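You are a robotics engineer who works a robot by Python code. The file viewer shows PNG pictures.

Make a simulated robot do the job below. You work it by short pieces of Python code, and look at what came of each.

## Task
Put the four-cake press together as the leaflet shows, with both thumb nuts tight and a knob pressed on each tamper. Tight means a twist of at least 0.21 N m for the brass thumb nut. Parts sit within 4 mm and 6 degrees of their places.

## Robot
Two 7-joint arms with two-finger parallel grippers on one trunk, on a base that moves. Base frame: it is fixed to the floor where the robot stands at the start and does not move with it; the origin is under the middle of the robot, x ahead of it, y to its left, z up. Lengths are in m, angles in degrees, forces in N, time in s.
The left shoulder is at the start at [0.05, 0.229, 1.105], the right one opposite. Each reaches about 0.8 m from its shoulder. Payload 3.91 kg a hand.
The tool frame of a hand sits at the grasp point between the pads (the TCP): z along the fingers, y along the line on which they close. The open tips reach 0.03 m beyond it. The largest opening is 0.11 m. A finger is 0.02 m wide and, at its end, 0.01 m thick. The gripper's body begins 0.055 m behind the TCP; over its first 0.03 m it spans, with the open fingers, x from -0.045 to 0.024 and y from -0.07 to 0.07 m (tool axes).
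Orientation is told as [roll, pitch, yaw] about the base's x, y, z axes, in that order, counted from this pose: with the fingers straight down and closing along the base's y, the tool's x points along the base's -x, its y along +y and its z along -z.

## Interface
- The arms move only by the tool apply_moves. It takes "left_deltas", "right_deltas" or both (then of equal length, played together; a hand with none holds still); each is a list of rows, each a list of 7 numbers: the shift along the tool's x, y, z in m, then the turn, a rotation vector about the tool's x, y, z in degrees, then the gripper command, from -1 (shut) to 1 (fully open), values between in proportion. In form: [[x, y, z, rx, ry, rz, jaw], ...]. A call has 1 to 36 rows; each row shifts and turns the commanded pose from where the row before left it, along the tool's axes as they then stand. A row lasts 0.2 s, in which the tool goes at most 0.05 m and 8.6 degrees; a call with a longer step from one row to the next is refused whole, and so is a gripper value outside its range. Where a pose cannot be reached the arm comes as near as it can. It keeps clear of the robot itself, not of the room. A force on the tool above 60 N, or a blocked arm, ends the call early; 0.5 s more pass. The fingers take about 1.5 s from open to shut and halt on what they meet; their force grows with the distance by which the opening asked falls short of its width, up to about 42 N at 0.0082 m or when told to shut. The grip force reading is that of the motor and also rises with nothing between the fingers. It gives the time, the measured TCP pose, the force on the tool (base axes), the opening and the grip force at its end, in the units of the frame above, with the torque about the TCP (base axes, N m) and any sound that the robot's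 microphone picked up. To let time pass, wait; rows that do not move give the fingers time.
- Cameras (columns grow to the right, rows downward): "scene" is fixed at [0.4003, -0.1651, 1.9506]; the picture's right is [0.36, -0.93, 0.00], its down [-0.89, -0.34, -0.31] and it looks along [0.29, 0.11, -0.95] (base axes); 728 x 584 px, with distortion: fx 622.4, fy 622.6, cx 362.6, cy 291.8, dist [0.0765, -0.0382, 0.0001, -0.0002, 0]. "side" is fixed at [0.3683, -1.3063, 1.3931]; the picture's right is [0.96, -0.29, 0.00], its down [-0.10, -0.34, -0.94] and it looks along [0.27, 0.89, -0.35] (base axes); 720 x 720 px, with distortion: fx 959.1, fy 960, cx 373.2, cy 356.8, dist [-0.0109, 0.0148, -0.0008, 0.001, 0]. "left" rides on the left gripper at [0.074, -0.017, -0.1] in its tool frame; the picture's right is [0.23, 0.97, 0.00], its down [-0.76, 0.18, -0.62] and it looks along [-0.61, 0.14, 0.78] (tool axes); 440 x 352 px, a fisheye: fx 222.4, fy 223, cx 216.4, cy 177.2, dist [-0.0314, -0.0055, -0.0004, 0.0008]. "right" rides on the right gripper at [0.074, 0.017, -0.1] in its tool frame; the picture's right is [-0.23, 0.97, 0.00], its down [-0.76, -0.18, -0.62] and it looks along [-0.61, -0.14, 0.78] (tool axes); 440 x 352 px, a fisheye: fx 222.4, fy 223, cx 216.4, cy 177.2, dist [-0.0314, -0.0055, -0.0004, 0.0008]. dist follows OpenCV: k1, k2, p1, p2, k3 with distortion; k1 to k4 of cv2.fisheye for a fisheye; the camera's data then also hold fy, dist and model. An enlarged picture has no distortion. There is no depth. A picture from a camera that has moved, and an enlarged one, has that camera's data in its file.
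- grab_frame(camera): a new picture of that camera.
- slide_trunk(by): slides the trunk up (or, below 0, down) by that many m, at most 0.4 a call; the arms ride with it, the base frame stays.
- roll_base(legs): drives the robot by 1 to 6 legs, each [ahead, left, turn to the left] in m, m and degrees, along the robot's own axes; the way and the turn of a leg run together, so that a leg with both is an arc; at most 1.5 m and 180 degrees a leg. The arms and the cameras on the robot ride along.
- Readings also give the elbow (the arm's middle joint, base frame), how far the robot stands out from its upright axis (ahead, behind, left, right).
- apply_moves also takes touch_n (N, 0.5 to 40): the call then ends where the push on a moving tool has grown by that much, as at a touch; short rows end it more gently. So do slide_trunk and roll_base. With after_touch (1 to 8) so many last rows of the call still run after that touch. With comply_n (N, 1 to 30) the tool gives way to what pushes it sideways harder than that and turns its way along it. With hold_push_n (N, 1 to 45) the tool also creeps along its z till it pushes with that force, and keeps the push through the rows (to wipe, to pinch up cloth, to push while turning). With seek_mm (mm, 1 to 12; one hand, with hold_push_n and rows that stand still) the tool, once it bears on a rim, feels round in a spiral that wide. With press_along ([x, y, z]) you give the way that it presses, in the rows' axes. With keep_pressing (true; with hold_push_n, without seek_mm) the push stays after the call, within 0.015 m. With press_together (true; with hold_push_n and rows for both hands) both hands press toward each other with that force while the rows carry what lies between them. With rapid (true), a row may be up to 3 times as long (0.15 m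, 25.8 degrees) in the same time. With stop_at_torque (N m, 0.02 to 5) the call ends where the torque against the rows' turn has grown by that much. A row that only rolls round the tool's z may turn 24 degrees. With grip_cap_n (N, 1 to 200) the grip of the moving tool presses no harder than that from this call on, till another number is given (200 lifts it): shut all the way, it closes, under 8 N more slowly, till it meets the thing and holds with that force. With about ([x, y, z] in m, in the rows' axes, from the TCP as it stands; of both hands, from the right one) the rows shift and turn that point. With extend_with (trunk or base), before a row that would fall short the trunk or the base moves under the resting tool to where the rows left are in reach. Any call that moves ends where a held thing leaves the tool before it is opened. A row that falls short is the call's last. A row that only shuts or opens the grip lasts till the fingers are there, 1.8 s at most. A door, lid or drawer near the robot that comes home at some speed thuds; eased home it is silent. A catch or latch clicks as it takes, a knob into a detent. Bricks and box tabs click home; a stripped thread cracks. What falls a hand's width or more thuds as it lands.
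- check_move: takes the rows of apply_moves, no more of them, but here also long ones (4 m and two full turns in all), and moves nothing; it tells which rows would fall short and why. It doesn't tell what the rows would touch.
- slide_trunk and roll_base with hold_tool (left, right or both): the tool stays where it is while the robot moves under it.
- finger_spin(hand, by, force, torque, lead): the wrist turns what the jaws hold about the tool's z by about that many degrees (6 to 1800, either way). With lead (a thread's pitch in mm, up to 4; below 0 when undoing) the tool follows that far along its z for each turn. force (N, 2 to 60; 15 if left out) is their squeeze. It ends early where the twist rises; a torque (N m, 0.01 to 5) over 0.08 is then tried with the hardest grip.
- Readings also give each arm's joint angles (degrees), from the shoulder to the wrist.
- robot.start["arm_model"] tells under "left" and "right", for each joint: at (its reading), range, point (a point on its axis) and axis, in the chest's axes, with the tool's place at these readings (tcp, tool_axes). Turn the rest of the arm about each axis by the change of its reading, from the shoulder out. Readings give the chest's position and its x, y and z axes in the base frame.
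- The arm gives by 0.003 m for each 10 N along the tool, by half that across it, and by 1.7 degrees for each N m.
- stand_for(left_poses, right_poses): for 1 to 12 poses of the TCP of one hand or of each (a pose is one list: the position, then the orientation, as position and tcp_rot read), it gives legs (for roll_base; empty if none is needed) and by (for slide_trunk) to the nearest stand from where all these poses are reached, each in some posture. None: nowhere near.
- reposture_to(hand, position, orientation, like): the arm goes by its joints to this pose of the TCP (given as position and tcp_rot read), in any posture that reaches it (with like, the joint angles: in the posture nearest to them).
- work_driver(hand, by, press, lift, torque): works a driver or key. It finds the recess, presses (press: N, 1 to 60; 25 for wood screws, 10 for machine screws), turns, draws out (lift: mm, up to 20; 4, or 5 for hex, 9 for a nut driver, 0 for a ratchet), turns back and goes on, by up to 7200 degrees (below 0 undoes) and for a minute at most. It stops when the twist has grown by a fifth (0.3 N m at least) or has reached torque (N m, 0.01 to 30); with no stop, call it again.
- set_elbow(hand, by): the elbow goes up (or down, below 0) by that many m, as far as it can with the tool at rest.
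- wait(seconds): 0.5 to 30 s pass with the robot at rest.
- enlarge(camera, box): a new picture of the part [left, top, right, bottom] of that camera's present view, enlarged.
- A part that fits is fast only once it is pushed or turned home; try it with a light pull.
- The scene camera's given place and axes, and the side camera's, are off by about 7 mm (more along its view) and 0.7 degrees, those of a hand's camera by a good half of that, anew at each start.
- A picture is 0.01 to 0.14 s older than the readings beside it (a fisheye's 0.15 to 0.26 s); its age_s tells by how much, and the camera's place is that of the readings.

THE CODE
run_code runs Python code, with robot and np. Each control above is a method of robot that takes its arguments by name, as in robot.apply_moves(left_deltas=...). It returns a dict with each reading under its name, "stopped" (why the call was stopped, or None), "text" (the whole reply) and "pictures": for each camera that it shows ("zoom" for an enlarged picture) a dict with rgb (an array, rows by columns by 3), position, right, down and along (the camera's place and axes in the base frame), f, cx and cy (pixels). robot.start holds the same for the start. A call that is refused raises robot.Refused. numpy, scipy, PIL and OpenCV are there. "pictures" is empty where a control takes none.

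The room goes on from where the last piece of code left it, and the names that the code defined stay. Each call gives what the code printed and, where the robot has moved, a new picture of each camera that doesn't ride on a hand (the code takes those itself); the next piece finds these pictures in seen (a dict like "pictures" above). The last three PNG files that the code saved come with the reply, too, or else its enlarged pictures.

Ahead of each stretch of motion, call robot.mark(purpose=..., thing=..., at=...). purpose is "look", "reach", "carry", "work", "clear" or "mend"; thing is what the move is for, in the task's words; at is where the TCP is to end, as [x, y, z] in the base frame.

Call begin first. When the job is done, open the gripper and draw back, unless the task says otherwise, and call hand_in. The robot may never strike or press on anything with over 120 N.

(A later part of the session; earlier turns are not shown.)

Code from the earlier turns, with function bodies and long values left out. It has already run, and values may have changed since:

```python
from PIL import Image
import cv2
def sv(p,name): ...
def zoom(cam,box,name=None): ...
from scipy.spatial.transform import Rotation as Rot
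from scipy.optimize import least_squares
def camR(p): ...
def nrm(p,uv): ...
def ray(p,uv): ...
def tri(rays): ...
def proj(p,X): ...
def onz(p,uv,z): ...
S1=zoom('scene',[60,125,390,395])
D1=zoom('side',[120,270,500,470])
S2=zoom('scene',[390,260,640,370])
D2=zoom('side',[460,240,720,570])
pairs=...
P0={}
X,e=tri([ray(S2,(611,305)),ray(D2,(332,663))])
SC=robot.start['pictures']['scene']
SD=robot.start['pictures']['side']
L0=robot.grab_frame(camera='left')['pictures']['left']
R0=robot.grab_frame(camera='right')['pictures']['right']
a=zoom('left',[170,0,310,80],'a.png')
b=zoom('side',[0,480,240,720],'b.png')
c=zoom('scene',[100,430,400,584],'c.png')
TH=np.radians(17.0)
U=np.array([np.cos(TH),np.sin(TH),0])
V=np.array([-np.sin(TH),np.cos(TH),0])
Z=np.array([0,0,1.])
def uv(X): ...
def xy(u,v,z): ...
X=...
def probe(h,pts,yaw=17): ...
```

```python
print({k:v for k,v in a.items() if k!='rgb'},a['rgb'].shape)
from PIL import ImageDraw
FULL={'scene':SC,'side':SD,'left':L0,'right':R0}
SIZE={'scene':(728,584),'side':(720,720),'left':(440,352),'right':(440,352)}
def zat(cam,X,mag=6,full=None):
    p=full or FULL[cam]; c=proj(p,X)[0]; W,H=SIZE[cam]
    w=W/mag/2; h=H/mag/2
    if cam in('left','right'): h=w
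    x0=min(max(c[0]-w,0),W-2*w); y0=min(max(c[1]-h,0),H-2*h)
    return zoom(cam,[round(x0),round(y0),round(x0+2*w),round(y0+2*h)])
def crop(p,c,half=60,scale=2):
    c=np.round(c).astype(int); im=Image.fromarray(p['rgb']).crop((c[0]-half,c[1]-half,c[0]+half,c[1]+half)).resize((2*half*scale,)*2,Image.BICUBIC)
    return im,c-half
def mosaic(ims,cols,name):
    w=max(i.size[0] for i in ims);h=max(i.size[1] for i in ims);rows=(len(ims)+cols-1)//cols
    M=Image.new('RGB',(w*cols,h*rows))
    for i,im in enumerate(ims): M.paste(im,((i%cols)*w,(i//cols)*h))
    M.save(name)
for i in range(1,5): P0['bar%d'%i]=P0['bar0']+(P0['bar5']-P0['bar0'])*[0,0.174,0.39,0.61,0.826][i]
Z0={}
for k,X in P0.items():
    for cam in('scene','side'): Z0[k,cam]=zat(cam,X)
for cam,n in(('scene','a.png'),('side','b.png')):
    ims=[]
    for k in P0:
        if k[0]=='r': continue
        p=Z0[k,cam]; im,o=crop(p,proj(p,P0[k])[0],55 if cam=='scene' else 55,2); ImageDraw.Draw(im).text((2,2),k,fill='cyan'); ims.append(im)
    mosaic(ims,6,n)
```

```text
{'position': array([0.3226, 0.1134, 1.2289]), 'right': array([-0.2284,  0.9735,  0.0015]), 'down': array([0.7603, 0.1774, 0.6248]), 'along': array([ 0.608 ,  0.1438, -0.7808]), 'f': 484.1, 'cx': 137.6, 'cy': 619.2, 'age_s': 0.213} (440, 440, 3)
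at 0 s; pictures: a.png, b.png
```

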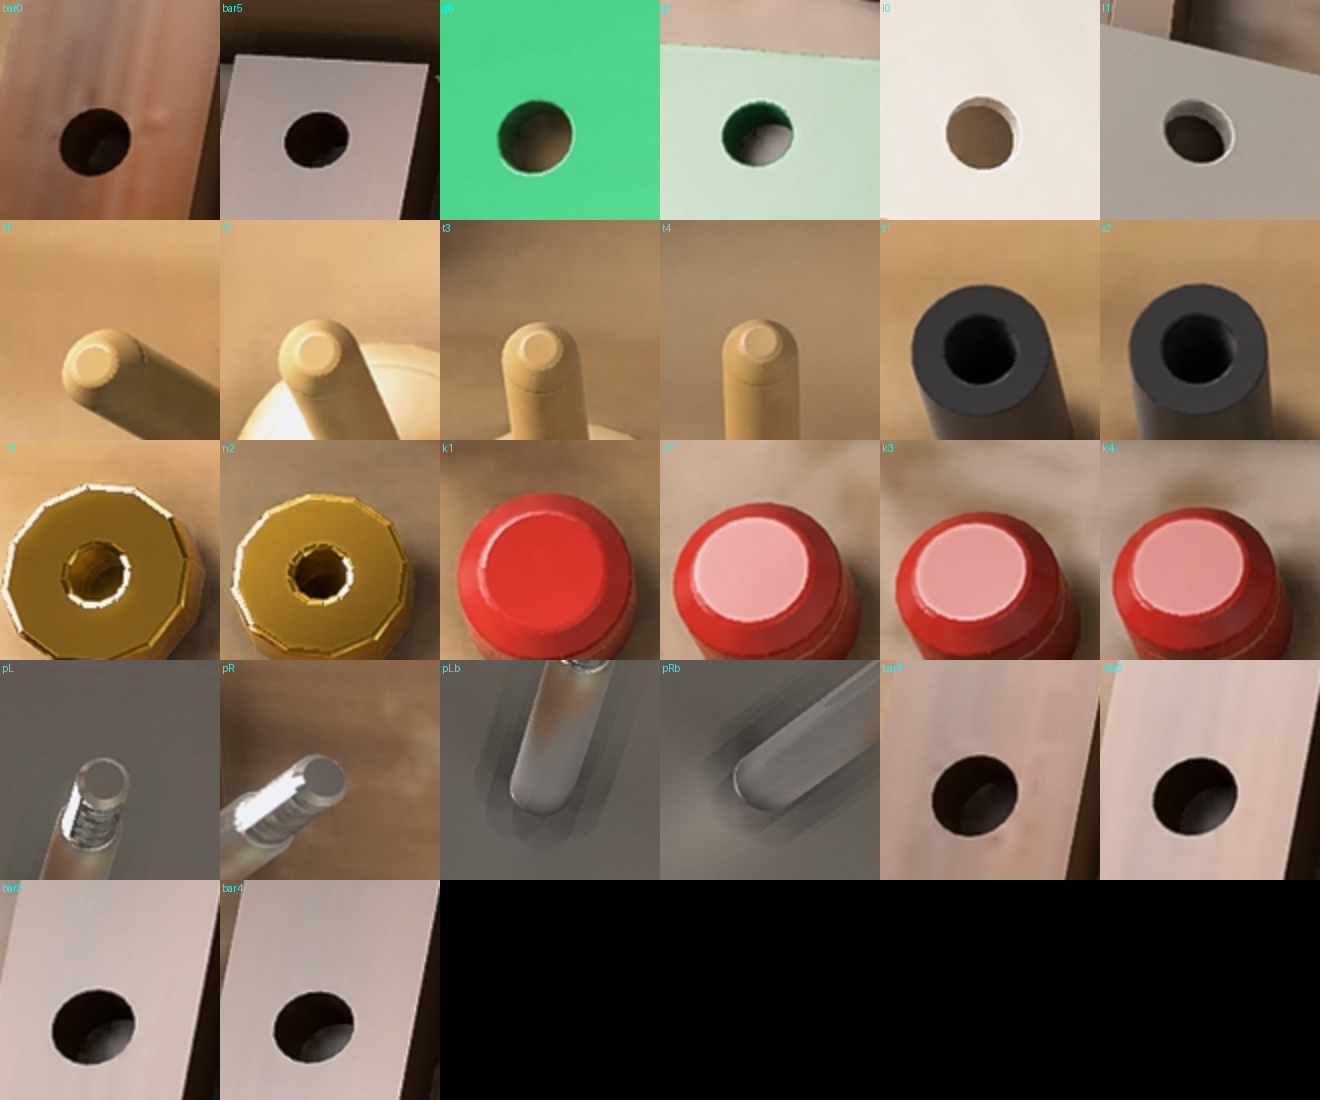

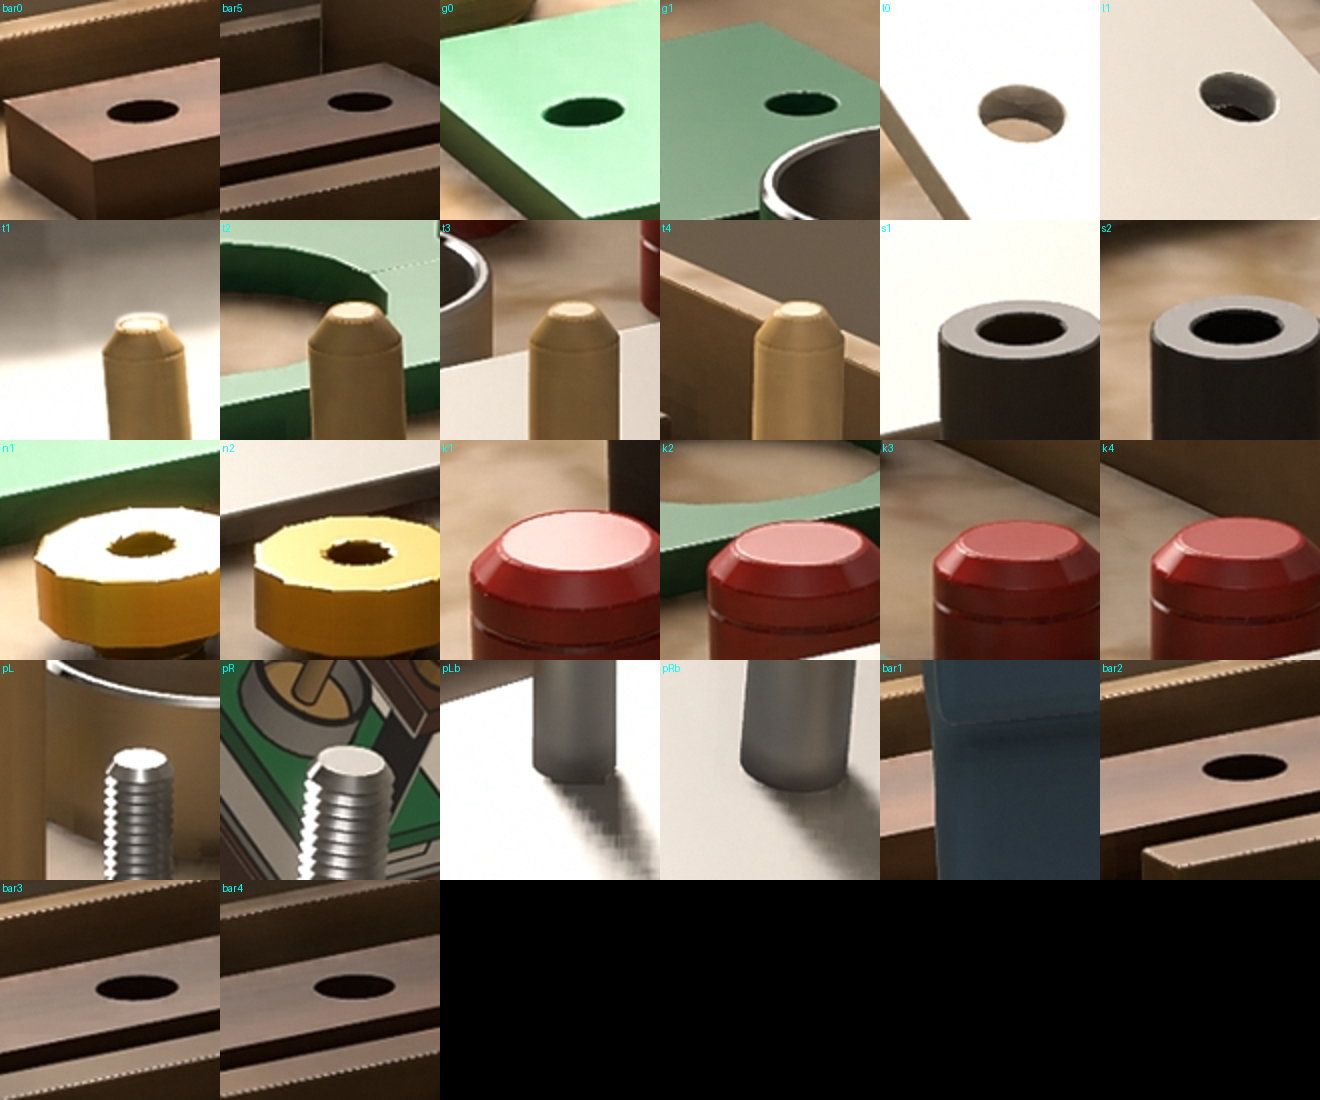

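```python
from scipy.ndimage import map_coordinates,gaussian_filter
clk={'scene':dict(bar0=(95.5,142),bar5=(317,139.5),g0=(535,137.5),g1=(757.5,133.5),l0=(983.5,132.5),l1=(1199,131.5),t1=(93,363),t2=(319.5,353),t3=(540,347),t4=(760,342),s1=(980,349),s2=(1198,348.5),n1=(96,574),n2=(320.5,574),k1=(543,570),k2=(751.5,569.5),k3=(971.5,572),k4=(1189.5,567),pL=(103,778),pR=(323,777),pLb=(540,788),pRb=(765,783),bar1=(975,795.5),bar2=(1195,796),bar3=(93.5,1027),bar4=(314,1027.5)),
'side':dict(bar0=(142.5,110.5),bar5=(360,101.5),g0=(583,111.5),g1=(801.5,104),l0=(1021.5,113),l1=(1238.5,97),t1=(141.5,321.5),t2=(355,310),t3=(574,309.5),t4=(799.5,309),s1=(1021,328.5),s2=(1237,326.5),n1=(141,544),n2=(358,551),k1=(576,541),k2=(798.5,543),k3=(1020.5,540),k4=(1240,538.5),pL=(139,758),pR=(350,760),pLb=(574,768),pRb=(794,768),bar2=(1244.5,767.5),bar3=(137,987.5),bar4=(354.5,986.5))}
def basis(n):
    n=np.array(n,float);n/=np.linalg.norm(n);e1=np.cross(n,[0,1,0.]);e1/=np.linalg.norm(e1);return e1,np.cross(n,e1)
def circ(X,r,n=(0,0,1),N=72,arc=None):
    e1,e2=basis(n);t=np.linspace(0,2*np.pi,N,endpoint=False) if arc is None else np.radians(np.linspace(arc[0],arc[1],N))
    return np.array(X)+r*(np.outer(np.cos(t),e1)+np.outer(np.sin(t),e2))
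def fitc(p,X,r,n=(0,0,1),wins=(4,2.5,1.5),fixr=False,sign=0,arc=None,N=72,sg=0.8):
    # fit a circle of normal n to edges; the centre moves across the view only
    if '_g' not in p: p['_g']=np.stack([gaussian_filter(p['rgb'][...,i].astype(float),sg) for i in range(3)])
    G=p['_g'];X=np.array(X,float);d=X-p['position'];d/=np.linalg.norm(d);a1,a2=basis(d)
    for w in wins:
        q=proj(p,circ(X,r,n,N,arc));q2=proj(p,circ(X,r*1.001,n,N,arc))
        t=np.gradient(q,axis=0) if arc is not None else np.roll(q,-1,0)-np.roll(q,1,0)
        nn=np.c_[t[:,1],-t[:,0]];nn/=np.linalg.norm(nn,axis=1)[:,None];nn*=np.sign(((q2-q)*nn).sum(1))[:,None]
        s=np.arange(-w-0.5,w+0.51,0.25);pts=q[:,None]+s[None,:,None]*nn[:,None]
        pr=np.stack([map_coordinates(g,[pts[...,1],pts[...,0]],order=1,mode='nearest') for g in G])
        df=pr[...,4:]-pr[...,:-4];sc=s[2:-2]
        gm=np.linalg.norm(df,axis=0) if sign==0 else np.maximum(sign*df.sum(0),0)/1.7
        j=gm.argmax(1);mx=gm.max(1)
        ww=np.where(abs(sc[None]-sc[j][:,None])<=1.0,np.maximum(gm-0.6*mx[:,None],0),0)
        off=(ww*sc).sum(1)/(ww.sum(1)+1e-9);e=q+off[:,None]*nn
        H,W=G.shape[1:];ok=(q[:,0]>2)&(q[:,0]<W-3)&(q[:,1]>2)&(q[:,1]<H-3)
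        wt=np.sqrt(np.minimum(mx/12,1))*ok
        def res(x): return wt*((proj(p,circ(X+1e-3*(x[0]*a1+x[1]*a2),r+(0 if fixr else 1e-3*x[2]),n,N,arc))-e)*nn).sum(1)
        so=least_squares(res,np.zeros(3),loss='cauchy',f_scale=0.5);x=so.x
        X=X+1e-3*(x[0]*a1+x[1]*a2);r=r+(0 if fixr else 1e-3*x[2])
    return X,r,float(np.median(abs(so.fun[ok]))) if ok.any() else 9
def overlay(p,circles,c,half,scale,label=''):
    im,o=crop(p,c,half,scale);D=ImageDraw.Draw(im)
    for C in circles:
        for q in (proj(p,C)-o+0.5)*scale-0.5: D.point(tuple(q),fill='cyan');D.point((q[0]+1,q[1]),fill='magenta')
    D.text((2,2),label,fill='cyan');return im
RAD=dict(bar0=.0055,bar5=.0055,bar1=.0068,bar2=.0068,bar3=.0068,bar4=.0068,g0=.0058,g1=.0058,l0=.0058,l1=.0058,s1=.0055,s2=.0055,pL=.003,pR=.003,pLb=.005,pRb=.005,n1=.0148,n2=.0148)
for i in range(1,5): RAD['t%d'%i]=.0029;RAD['k%d'%i]=.0095
OBS=[]
def addobs(cam,p,name,X=None,px=None,sig=0.5,view=None):
    if px is None: px=proj(p,X)[0]
    OBS.append(dict(cam=cam,name=name,pos=np.array(p.get('pos0',p['position']),float),R=p.get('R0',camR(p)),n=nrm(p,px)[0],sig=sig/p['f'],view=view))
ln=np.cos(np.radians(14))*Z-np.sin(np.radians(14))*V
for cam,nm in(('scene','a.png'),('side','b.png')):
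    ims=[]
    for k,c in clk[cam].items():
        p=Z0[k,cam];o=np.round(proj(p,P0[k])[0])-55;px=o+(np.array(c)%220+0.5)/2-0.5
        O,d=ray(p,px);X=O+d*((P0[k]-O)@d);n=ln if k[0]=='l' else Z
        if k[0] in 'tpn': r=RAD[k];e=0;sig=0.8
        else: X,r,e=fitc(p,X,RAD[k],n);sig=0.4
        if k in('pLb','pRb'):sig=1.5
        addobs(cam,p,k,X,sig=sig);print(cam,k,round(r*2000,2),round(e,2),np.round(proj(p,X)[0]-px,1),end=' | ')
        ims.append(overlay(p,[circ(X,r,n,36)],px,55,2,k))
    mosaic(ims,7,nm)
```

```text
scene bar0 11.17 0.05 [-0.4 -0.1] | scene bar5 11.11 0.04 [-0.4  0.1] | scene g0 11.52 0.14 [-0.2 -0.6] | scene g1 12.18 0.17 [0.1 0.3] | scene l0 11.39 0.29 [-0.8  0. ] | scene l1 11.36 0.36 [-1.   0.1] | scene t1 5.8 0 [-0. -0.] | scene t2 5.8 0 [-0. -0.] | scene t3 5.8 0 [-0. -0.] | scene t4 5.8 0 [-0. -0.] | scene s1 11.3 0.16 [-0.2  0. ] | scene s2 11.33 0.17 [-0.6 -0.1] | scene n1 29.6 0 [-0. -0.] | scene n2 29.6 0 [-0. -0.] | scene k1 19.44 0.37 [1.3 1.1] | scene k2 18.86 0.14 [-0.3 -0.3] | scene k3 18.84 0.12 [-0.6 -0.3] | scene k4 18.85 0.14 [-0.8 -0.3] | scene pL 6.0 0 [-0. -0.] | scene pR 6.0 0 [-0.  0.] | scene pLb 10.0 0 [-0. -0.] | scene pRb 10.0 0 [-0. -0.] | scene bar1 13.74 0.05 [-0.3  0. ] | scene bar2 13.73 0.06 [-0.1  0.1] | scene bar3 13.75 0.06 [-0.3 -0.1] | scene bar4 13.73 0.06 [-0.2 -0.3] | side bar0 10.96 0.05 [-0.   0.3] | side bar5 10.96 0.03 [-0.1  0.1] | side g0 11.55 0.13 [0.  0.3] | side g1 11.5 0.08 [-0.4  0. ] | side l0 12.31 0.69 [0.4 0.5] | side l1 12.36 0.59 [-0.2 -0.1] | side t1 5.8 0 [-0.  0.] | side t2 5.8 0 [-0.  0.] | side t3 5.8 0 [-0.  0.] | side t4 5.8 0 [-0.  0.] | side s1 11.8 0.06 [-0.1  0. ] | side s2 11.8 0.06 [-0.5 -0. ] | side n1 29.6 0 [-0.  0.] | side n2 29.6 0 [-0.  0.] | side k1 19.1 0.25 [ 0.5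 -0. ] | side k2 19.03 0.26 [0.2 0.3] | side k3 19.2 0.24 [-1.2  0.4] | side k4 19.5 0.38 [-0.7 -0.4] | side pL 6.0 0 [-0.  0.] | side pR 6.0 0 [-0.  0.] | side pLb 10.0 0 [-0.  0.] | side pRb 10.0 0 [-0.  0.] | side bar2 13.53 0.06 [-0.  -0.2] | side bar3 13.56 0.05 [-0.2  0. ] | side bar4 13.58 0.03 [-0.2 -0. ] |
at 0 s; pictures: a.png, b.png
```

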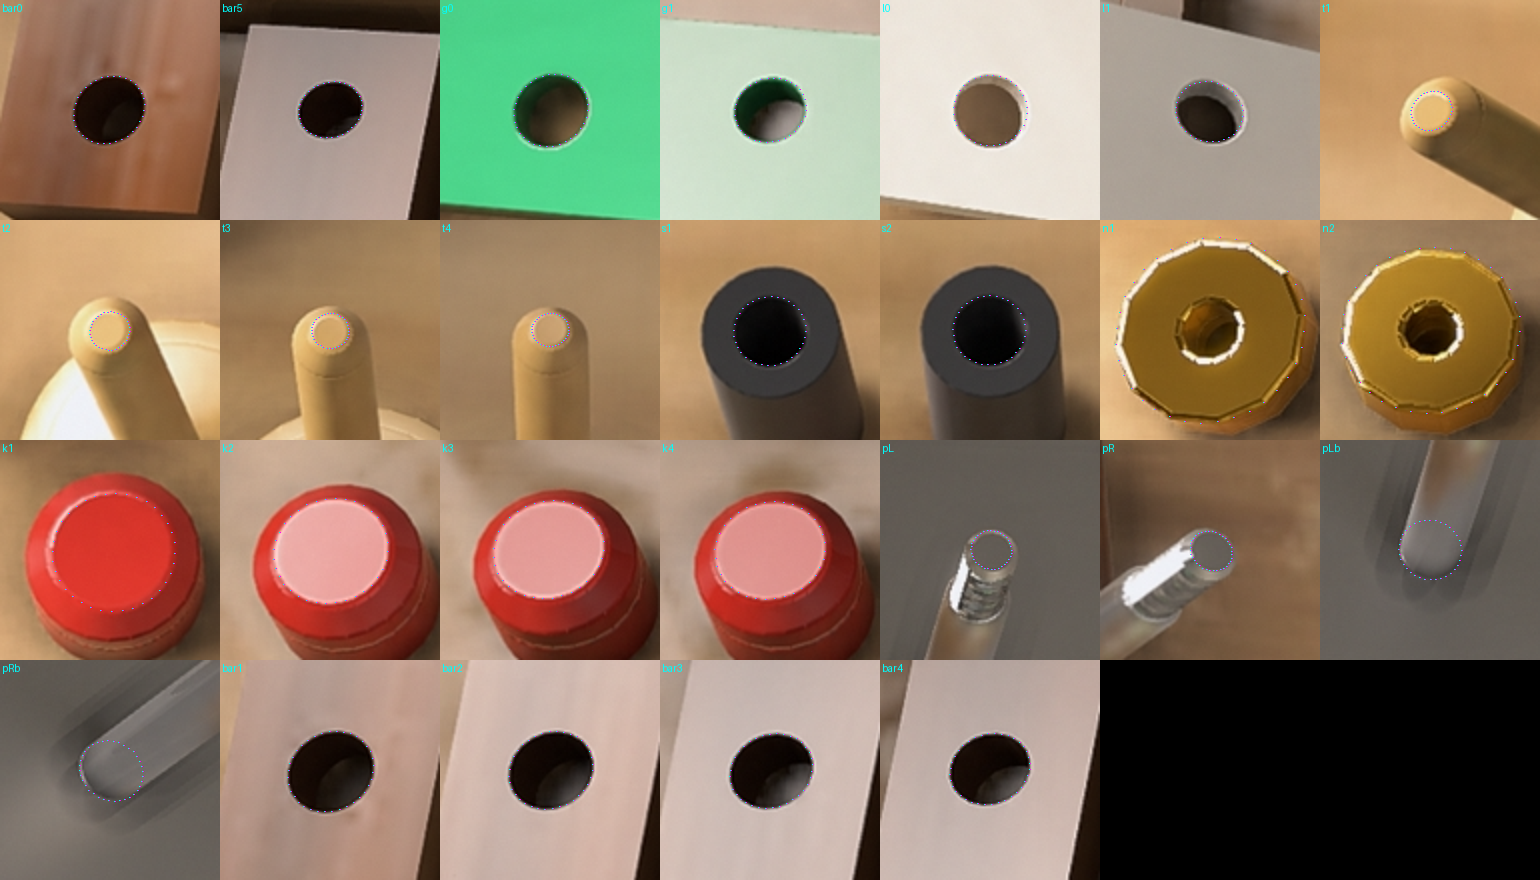

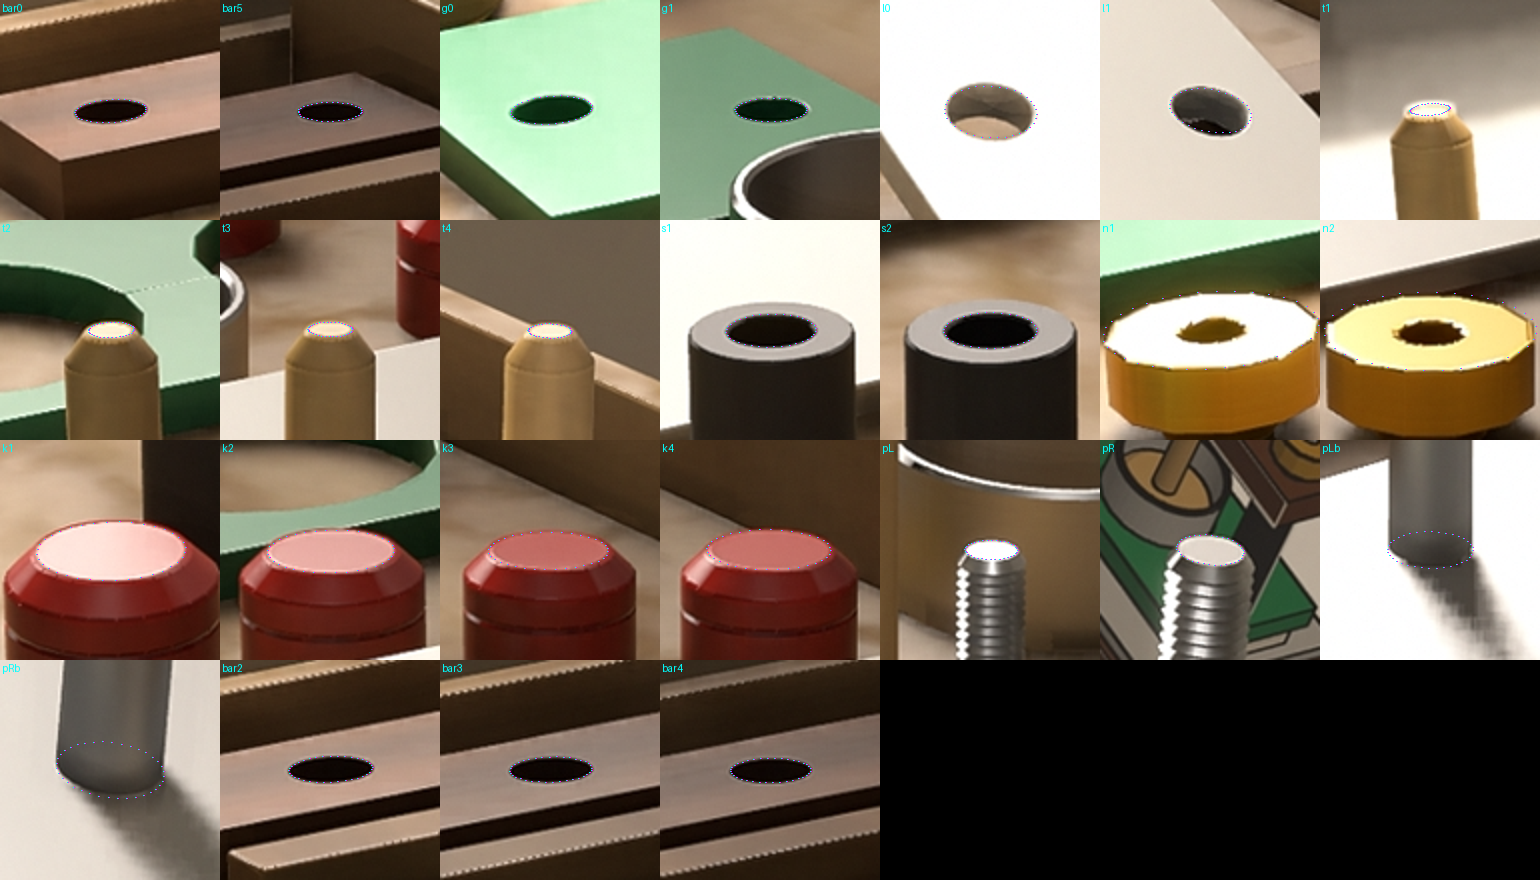

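```python
HV={}
ims=[];keys=[]
for cam,ks in(('left',['g0','l0','bar0','n1','t1','t2','k1','k2','s1','s2','n2']),('right',['l0','l1','t2','k1','k2','k3','k4','s1','n1','n2','pL','pLb'])):
    for k in ks:
        p=zat(cam,P0[k]);HV[cam,k]=p;keys.append((cam,k))
        im,o=crop(p,proj(p,P0[k])[0],55,2);ImageDraw.Draw(im).text((2,2),cam+k+' %d'%p['f'],fill='cyan');ims.append(im)
mosaic(ims,6,'a.png')
# liner corners
lc={'lc0':(369,488),'lc1':(439,497),'lc2':(487,115),'lc3':(426,101),'gc0':(164,517),'gc1':(255,524),'gc2':(325,136),'gc3':(242,129),'dv0':(143,304),'dv1':(156,305)}
ld={'lc0':(192,368),'lc1':(220,411),'lc2':(582,325),'lc3':(547,291),'gc0':(78,336),'gc1':(111,362),'gc2':(452,280),'gc3':(425,267),'dv0':(239,277),'dv1':(244,281)}
ims=[]
for cam in('scene','side'):
  for k in lc:
    P0[k]=tri([ray(S1,lc[k]),ray(D1,ld[k])])[0];p=zat(cam,P0[k]);Z0[k,cam]=p
    im,o=crop(p,proj(p,P0[k])[0],55,2);ImageDraw.Draw(im).text((2,2),cam+k,fill='cyan');ims.append(im)
mosaic(ims,5,'b.png')
for k in lc: print(k,uv(P0[k]))
ims=[];FZ={}
for h in('left','right'):
  for cam in('scene','side'):
    X=np.array(robot.start[h+'_position'])+[0,0,-0.01];p=zat(cam,X,mag=4.5);FZ[h,cam]=p;ims.append(Image.fromarray(p['rgb']))
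mosaic(ims,2,'c.png')
```

```text
lc0 [ 0.5737 -0.0125  0.8144]
lc1 [ 0.5726 -0.0696  0.7949]
lc2 [ 0.9494 -0.0721  0.7934]
lc3 [ 0.9501 -0.0155  0.8113]
gc0 [0.5407 0.1664 0.7951]
gc1 [0.5396 0.0864 0.7953]
gc2 [0.9056 0.078  0.8059]
gc3 [0.9199 0.1609 0.7922]
dv0 [0.7338 0.2185 0.8009]
dv1 [0.7337 0.2069 0.8   ]
at 0 s; pictures: a.png, b.png, c.png
```

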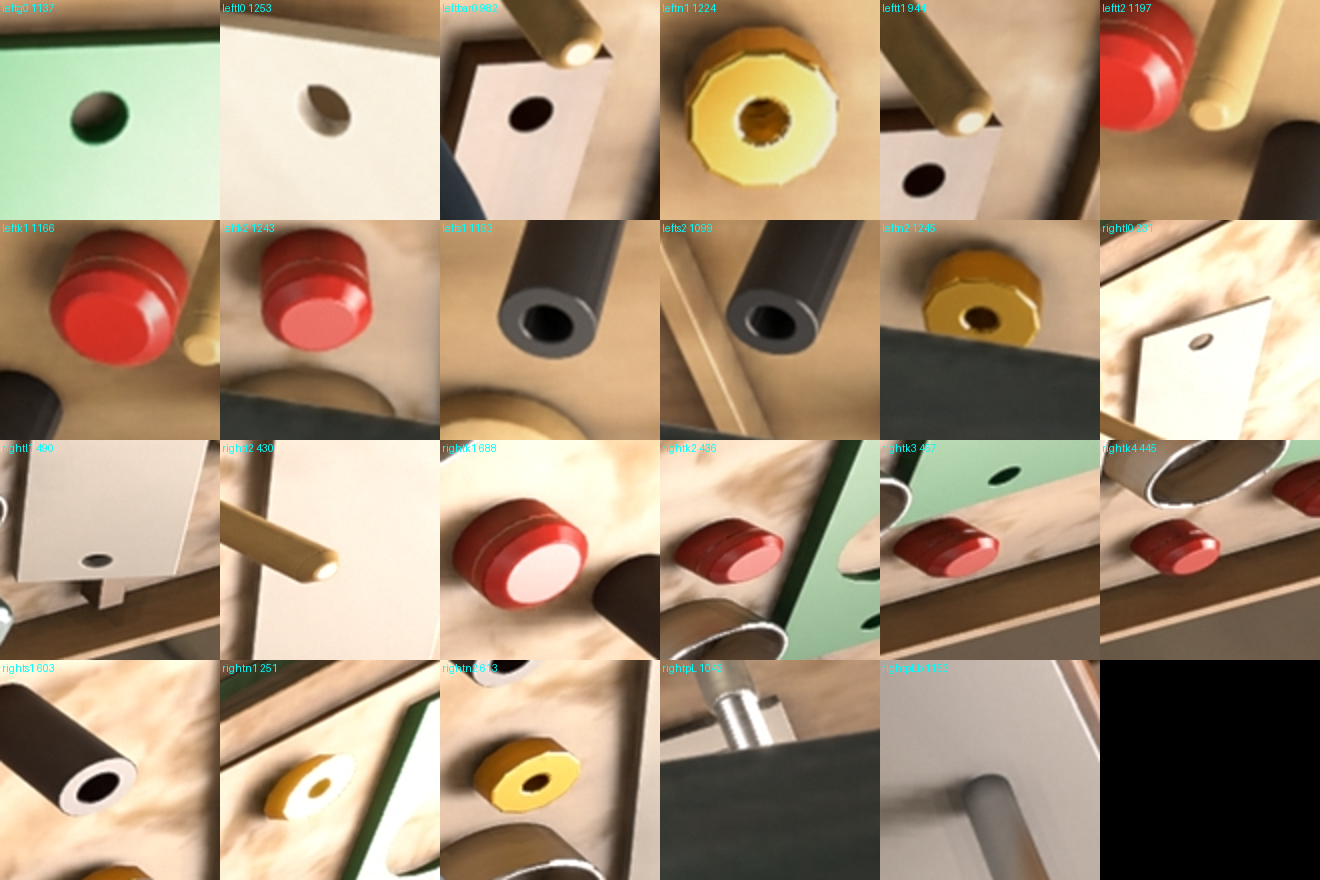

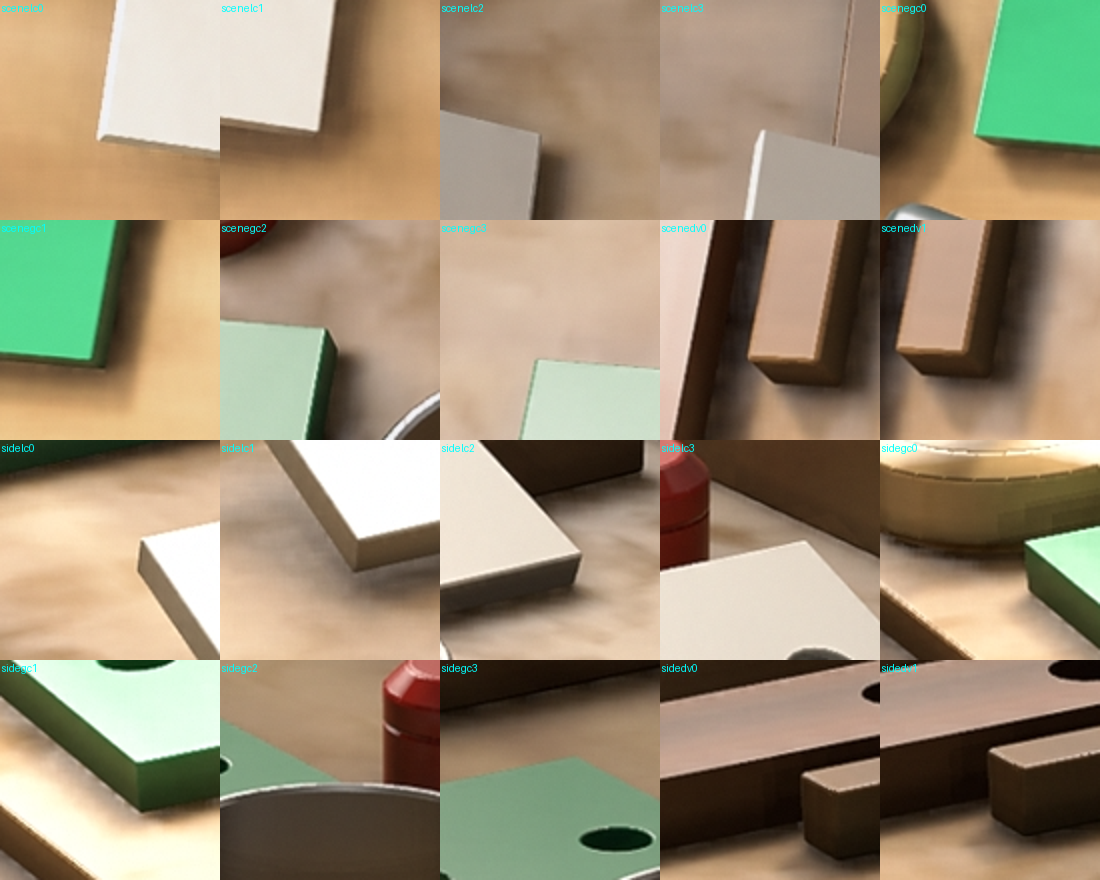

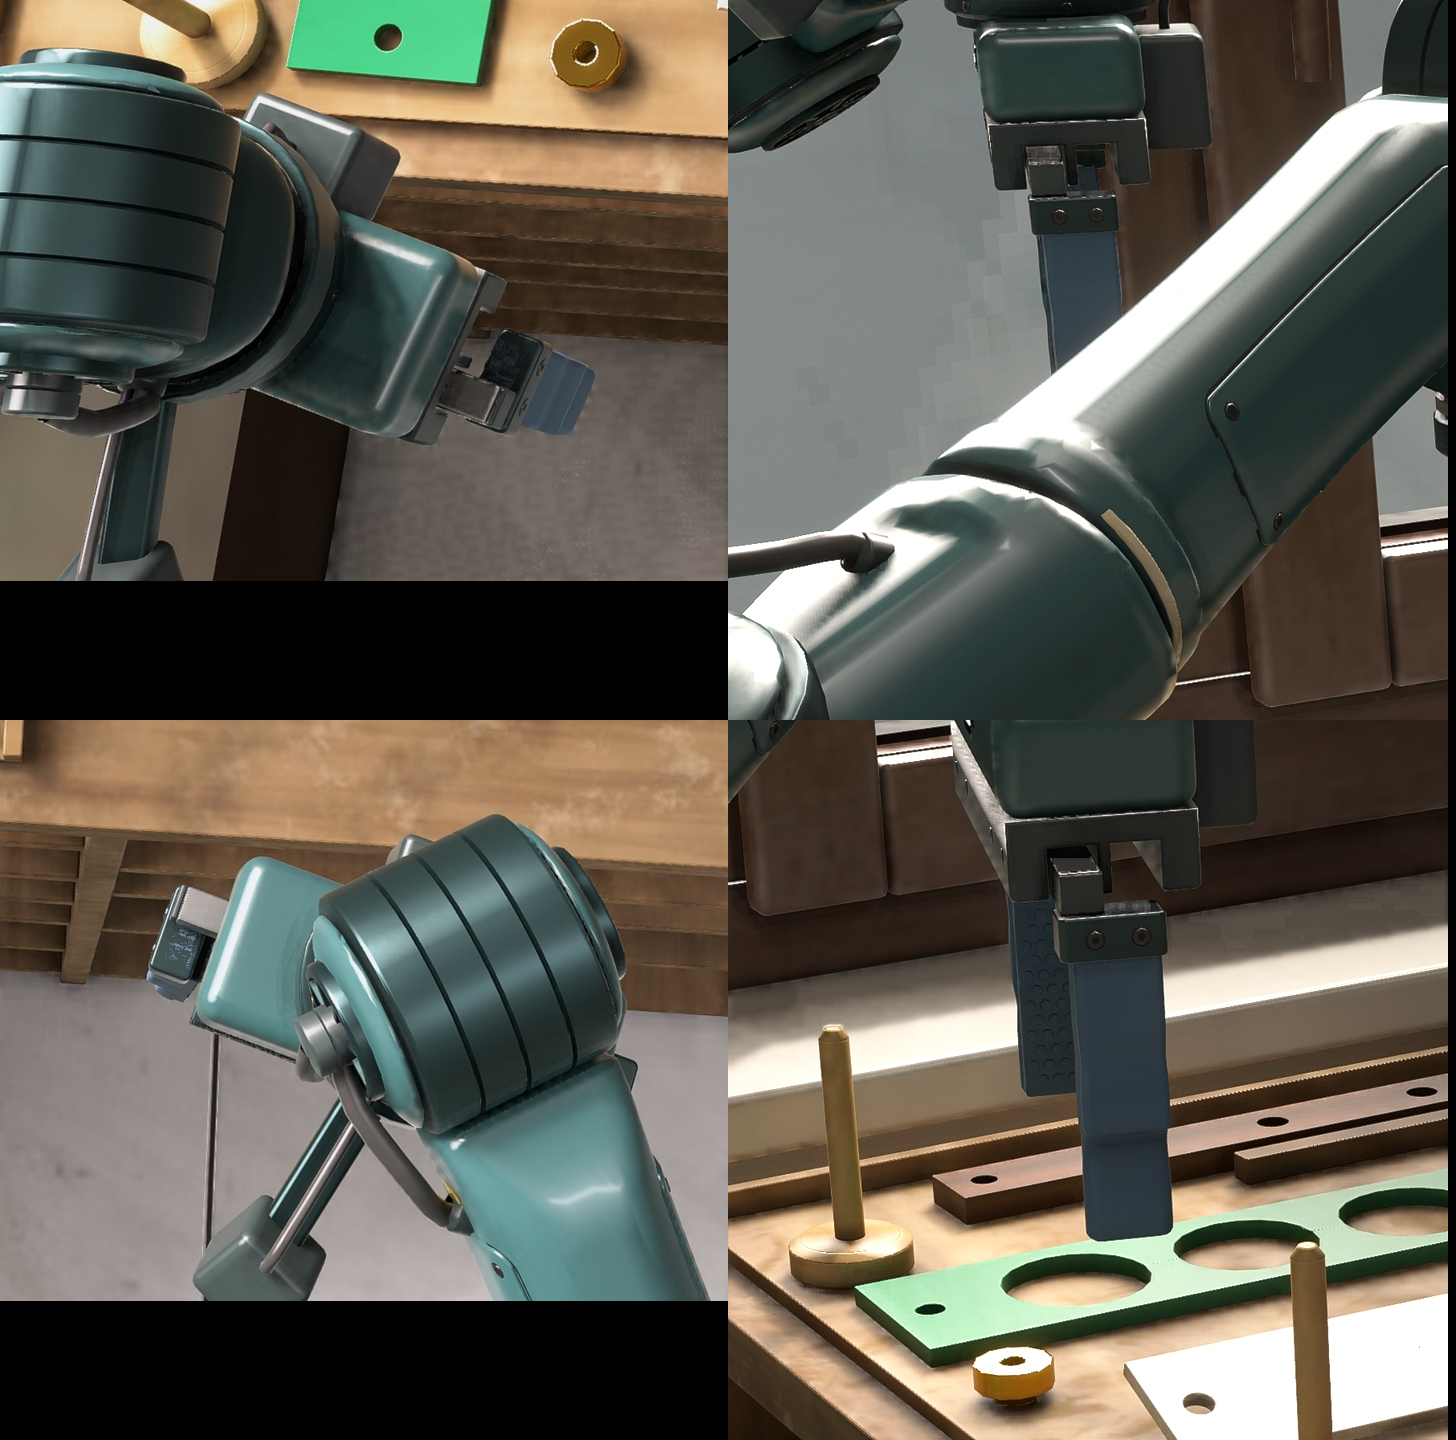

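```python
hc={'left':dict(g0=(100,117.5),l0=(324.5,111),bar0=(531,114),n1=(764,121),t1=(970,122),t2=(1210,115),k1=(110,329),k2=(317,322),s1=(548,323),s2=(773,322),n2=(981,319)),
'right':dict(l0=(1200,342),l1=(97,561),t2=(325,571),k1=(545,573),k2=(752,558),k3=(973,555),k4=(1194,556),s1=(98,787),n1=(319,788),n2=(537,783),pLb=(988,791))}
for cam in hc:
    for k,c in hc[cam].items():
        p=HV[cam,k];o=np.round(proj(p,P0[k])[0])-55;px=o+(np.array(c)%220+0.5)/2-0.5
        addobs(cam,p,k,px=px,sig=0.7 if k!='pLb' else 2,view=cam+'0')
cc={'scene':dict(lc0=(103,134),lc1=(319,131),lc2=(541,134),lc3=(765,130),gc0=(975,134),gc1=(93,359),gc2=(326,328),gc3=(537,359),dv0=(749,357),dv1=(975,353)),
'side':dict(lc0=(141,539),lc1=(358,540),lc2=(581,553),lc3=(805,541),gc0=(1026,542),gc1=(137,764),gc3=(573,757),dv0=(802,773),dv1=(1024,768))}
for cam in cc:
    for k,c in cc[cam].items():
        p=Z0[k,cam];o=np.round(proj(p,P0[k])[0])-55;px=o+(np.array(c)%220+0.5)/2-0.5
        addobs(cam,p,k,px=px,sig=1.0)
RD=np.diag([-1.,1,-1])
def toolR(rpy): return Rot.from_euler('xyz',rpy,degrees=True).as_matrix()@RD
def rpyof(R): return Rot.from_matrix(R@RD).as_euler('xyz',degrees=True)
KNOWN={}
for h,cam,px in(('right','side',(402,519)),('left','scene',(585,401))):
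    X=np.array(robot.start[h+'_position'])+toolR(robot.start[h+'_tcp_rot'])@[0,-0.065,0.03]
    KNOWN['f'+h]=(X,0.0012);P0['f'+h]=X;addobs(cam,FZ[h,cam],'f'+h,px=px,sig=1.5)
LEVEL=[['bar%d'%i for i in range(6)],['t1','t2','t3','t4'],['k1','k2','k3','k4'],['n1','n2'],['s1','s2'],['pL','pR'],['pLb','pRb'],['g0','g1','gc0','gc1','gc2','gc3']]
VERT=[('pL','pLb'),('pR','pRb')]
SPAN=[('pL','pR'),('g0','g1'),('l0','l1'),('bar0','bar5')]
CAMS=['scene','side','left','right'];DELTA={c:np.zeros(6) for c in CAMS};VD={};PT=dict(P0)
from scipy.sparse import lil_matrix
VSIG=[0.0007,np.radians(0.1)]
def BA(verbose=True):
    global PT
    names=sorted({o['name'] for o in OBS});views=sorted({o['view'] for o in OBS if o['view']})
    ni={n:i for i,n in enumerate(names)};vi={v:i for i,v in enumerate(views)}
    x0=np.r_[np.concatenate([DELTA[c] for c in CAMS]),np.concatenate([VD.get(v,np.zeros(6)) for v in views]),np.concatenate([PT[n] for n in names])]
    oc=np.array([CAMS.index(o['cam']) for o in OBS]);ov=np.array([vi.get(o['view'],-1) for o in OBS]);on=np.array([ni[o['name']] for o in OBS])
    op=np.array([o['pos'] for o in OBS]);oR=np.array([o['R'] for o in OBS]);oN=np.array([o['n'] for o in OBS]);os_=np.array([o['sig'] for o in OBS]);nv=len(views)
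    cs=np.array([[.005,.005,.008]+[np.radians(.5)]*3]*2+[[.003,.003,.004]+[np.radians(.3)]*3]*2)
    def res(x):
        C=x[:24].reshape(4,6);W=np.vstack([x[24:24+6*nv].reshape(-1,6),np.zeros(6)]);X=x[24+6*nv:].reshape(-1,3)
        q=Rot.from_rotvec(W[ov,3:]).inv().apply(X[on]-op-W[ov,:3]);q=np.einsum('nij,ni->nj',oR,q)
        q=Rot.from_rotvec(C[oc,3:]).inv().apply(q-C[oc,:3])
        e=(q[:,:2]/q[:,2:]-oN)/os_[:,None]
        e=e*np.sqrt(1/np.sqrt(1+(e**2).sum(1,keepdims=True)/9))
        r=[e.ravel(),(C/cs).ravel(),(W[:-1]/np.repeat(VSIG,3)).ravel()]
        for g in LEVEL:
            z=np.array([X[ni[n],2] for n in g if n in ni]);r.append((z-z.mean())/0.0002)
        for a_,b_ in VERT:
            if a_ in ni and b_ in ni: r.append((X[ni[a_]]-X[ni[b_]])[:2]/0.0003)
        L=np.array([np.linalg.norm(X[ni[a_]]-X[ni[b_]]) for a_,b_ in SPAN]);r.append((L-L.mean())/0.0002)
        for n,(Xk,s) in KNOWN.items(): r.append((X[ni[n]]-Xk)/s)
        r.append(((X-np.array([P0[n] for n in names]))/0.1).ravel())
        return np.concatenate(r)
    so=least_squares(res,x0,x_scale=0.001,method='lm');x=so.x
    for i,c in enumerate(CAMS): DELTA[c]=x[6*i:6*i+6]
    for v,i in vi.items(): VD[v]=x[24+6*i:30+6*i]
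    for n,i in ni.items(): PT[n]=x[24+6*nv+3*i:27+6*nv+3*i]
    sd=np.sqrt(np.diag(np.linalg.inv(so.jac.T@so.jac)));SDV={n:sd[24+6*nv+3*i:27+6*nv+3*i] for n,i in ni.items()}
    e=so.fun[:2*len(OBS)].reshape(-1,2)
    if verbose:
        print('rms',np.sqrt((e**2).mean()),'bad',[(o['cam'],o['view'],o['name'],np.round(ee,1)) for o,ee in zip(OBS,e) if abs(ee).max()>2.5])
        for i,c in enumerate(CAMS): print(c,np.round(DELTA[c][:3]*1e3,2),np.round(np.degrees(DELTA[c][3:]),2),'sd',np.round(sd[6*i:6*i+3]*1e3,2))
        for v in views[-6:]: print(v,np.round(VD[v][:3]*1e3,2),np.round(np.degrees(VD[v][3:]),2))
    return SDV
def fix(p,cam,view=None):
    # picture with the calibrated camera pose
    q=dict(p);q['pos0']=np.array(p.get('pos0',p['position']),float);q['R0']=p.get('R0',camR(p));d=DELTA[cam];w=VD.get(view,np.zeros(6))
    Rw=Rot.from_rotvec(w[3:]).as_matrix();R=Rw@q['R0']@Rot.from_rotvec(d[3:]).as_matrix()
    q['position']=q['pos0']+w[:3]+Rw@q['R0']@d[:3];q['right'],q['down'],q['along']=R.T;return q
sdv=BA()
for k in P0: print(k,PT[k],uv(PT[k]),np.round(sdv[k]*1e3,1))
print([np.linalg.norm(PT[a_]-PT[b_]) for a_,b_ in SPAN])
```

```text
rms 0.5156139636573618 bad []
scene [-5.33 -5.48  2.31] [0.03 0.35 0.28] sd [1.66 1.72 3.62]
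side [ 2.04 -2.14  2.16] [-0.06 -0.11 -0.02] sd [2.79 1.29 5.24]
left [ 0.81 -0.17 -3.86] [-0.37  0.12 -0.16] sd [1.58 1.39 1.64]
right [-2.59 -3.62 -2.65] [-0.07  0.29  0.22] sd [1.59 1.44 1.6 ]
left0 [-0.09  0.02  0.09] [ 0.01 -0.04  0.02]
right0 [-0.23 -0.09 -0.06] [ 0.04 -0.02  0.  ]
bar0 [0.5357 0.4206 0.7998] [0.6353 0.2456 0.7998] [1.7 2.1 1.6]
bar5 [0.8641 0.5224 0.7999] [0.9791 0.2469 0.7999] [2.5 2.6 1.6]
g0 [0.4988 0.2853 0.7956] [0.5604 0.127  0.7956] [1.4 1.7 1.6]
g1 [0.8299 0.3776 0.7956] [0.9041 0.1184 0.7956] [2.2 2.1 1.6]
l0 [0.579  0.134  0.8059] [ 0.5928 -0.0411  0.8059] [1.2 1.4 1.5]
l1 [0.909  0.2298 0.8038] [ 0.9365 -0.046   0.8038] [2.2 1.9 1.5]
t1 [0.4755 0.3587 0.8899] [0.5596 0.204  0.8899] [1.5 1.9 1.4]
t2 [0.6078 0.0592 0.8898] [ 0.5986 -0.121   0.8898] [1.2 1.3 1.4]
t3 [0.7974 0.0533 0.8898] [ 0.7782 -0.1821  0.8898] [1.7 1.6 1.4]
t4 [0.9005 0.0511 0.8898] [ 0.8761 -0.2144  0.8898] [2.  1.7 1.4]
s1 [0.7    0.0672 0.8377] [ 0.6891 -0.1404  0.8377] [1.4 1.4 1.4]
s2 [0.7207 0.0005 0.8377] [ 0.6894 -0.2102  0.8377] [1.4 1.5 1.4]
n1 [0.5208 0.2036 0.8029] [0.5576 0.0424 0.8029] [1.3 1.5 1.5]
n2 [0.7928 0.1253 0.8029] [ 0.7948 -0.112   0.8029] [1.8 1.6 1.5]
k1 [0.6747 0.025  0.8087] [ 0.6525 -0.1734  0.8087] [1.3 1.4 1.5]
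k2 [0.7632 0.2767 0.8085] [0.8108 0.0415 0.8085] [1.9 1.8 1.5]
k3 [0.8759 0.3773 0.8087] [0.948  0.1047 0.8087] [2.3 2.2 1.5]
k4 [0.9075 0.3232 0.8087] [0.9623 0.0438 0.8087] [2.4 2.1 1.5]
Traceback (most recent call last):
  File "code12", line 67, in <module>
    for k in P0: print(k,PT[k],uv(PT[k]),np.round(sdv[k]*1e3,1))
                                                  ~~~^^^
KeyError: 'r1'
at 0 s; pictures: none, as the robot has not moved
```

```python
for k in ['pL','pR','pLb','pRb','lc0','lc1','lc2','lc3','gc0','gc1','gc2','gc3','dv0','dv1','bar1','bar2','bar3','bar4']: print(k,PT[k],uv(PT[k]))
print([np.linalg.norm(PT[a_]-PT[b_]) for a_,b_ in SPAN])
for i,s in enumerate((-0.1125,-0.0375,0.0375,0.1125)):
    e=PT['g1']-PT['g0'];P0['gh%d'%i]=(PT['g0']+PT['g1'])/2+s*e/np.linalg.norm(e);PT['gh%d'%i]=P0['gh%d'%i]
    for cam in('scene','side'): Z0['gh%d'%i,cam]=zat(cam,P0['gh%d'%i])
ims=[]
for cam in('scene','side'):
  for k in ['r1','r2','r3','r4','gh0','gh1','gh2','gh3']:
    p=fix(Z0[k,cam],cam);X=PT[k]+([0.003,0,0.002] if k[0]=='r' else 0)
    X,r,e=fitc(p,X,0.027 if k[0]=='r' else 0.029,wins=(10,6,3,2),N=120);print(cam,k,uv(X),round(r*2000,2),round(e,2))
    ims.append(overlay(p,[circ(X,r)],proj(p,X)[0],150,1,k))
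mosaic(ims,4,'a.png')
```

```text
pL [ 0.7525 -0.1421  0.9092] [ 0.6781 -0.3559  0.9092]
pR [ 0.8581 -0.4692  0.9091] [ 0.6834 -0.6996  0.9091]
pLb [ 0.7525 -0.1421  0.8111] [ 0.6781 -0.3559  0.8111]
pRb [ 0.8582 -0.4693  0.8111] [ 0.6835 -0.6997  0.8111]
lc0 [0.5559 0.1563 0.816 ] [ 0.5773 -0.0131  0.816 ]
lc1 [0.5713 0.1023 0.7961] [ 0.5763 -0.0692  0.7961]
lc2 [0.9318 0.2073 0.7936] [ 0.9517 -0.0742  0.7936]
lc3 [0.9164 0.2605 0.8137] [ 0.9525 -0.0188  0.8137]
gc0 [0.473  0.3189 0.7956] [0.5456 0.1667 0.7956]
gc1 [0.4942 0.2422 0.7956] [0.5434 0.0872 0.7956]
gc2 [0.8559 0.3437 0.7956] [0.919  0.0784 0.7956]
gc3 [0.8344 0.4198 0.7956] [0.9206 0.1575 0.7956]
dv0 [0.642  0.4254 0.7996] [0.7383 0.2191 0.7996]
dv1 [0.6455 0.4129 0.8002] [0.7381 0.2061 0.8002]
bar1 [0.5939 0.4386 0.7998] [0.6962 0.2458 0.7998]
bar2 [0.6646 0.4605 0.7998] [0.7702 0.2461 0.7998]
bar3 [0.7353 0.4825 0.7998] [0.8443 0.2464 0.7998]
bar4 [0.8059 0.5044 0.7998] [0.9182 0.2467 0.7998]
[np.float64(0.3437451930520594), np.float64(0.3437587631983493), np.float64(0.343657562350944), np.float64(0.34380720411890786)]
scene r1 [ 0.5714 -0.1968  0.813 ] 53.91 0.86
scene r2 [ 0.8582 -0.1212  0.8109] 52.97 0.09
scene r3 [ 0.9684 -0.1409  0.8108] 54.2 0.36
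scene r4 [0.8779 0.0362 0.8122] 52.94 0.11
scene gh0 [0.6211 0.1252 0.7958] 58.69 0.42
scene gh1 [0.6953 0.1236 0.7958] 58.69 0.31
scene gh2 [0.7693 0.1218 0.7955] 58.85 0.24
scene gh3 [0.8434 0.12   0.7951] 58.96 0.23
side r1 [ 0.572  -0.1991  0.8126] 52.81 0.17
side r2 [ 0.8585 -0.1206  0.8114] 52.82 0.14
side r3 [ 0.9685 -0.1399  0.8116] 54.18 0.31
side r4 [0.8782 0.0365 0.8118] 52.83 0.22
side gh0 [0.6211 0.125  0.7959] 58.52 0.21
side gh1 [0.6951 0.1235 0.7957] 58.55 0.22
side gh2 [0.7693 0.122  0.7955] 58.6 0.18
side gh3 [0.8434 0.1206 0.7954] 58.54 0.18
at 0 s; pictures: a.png
```

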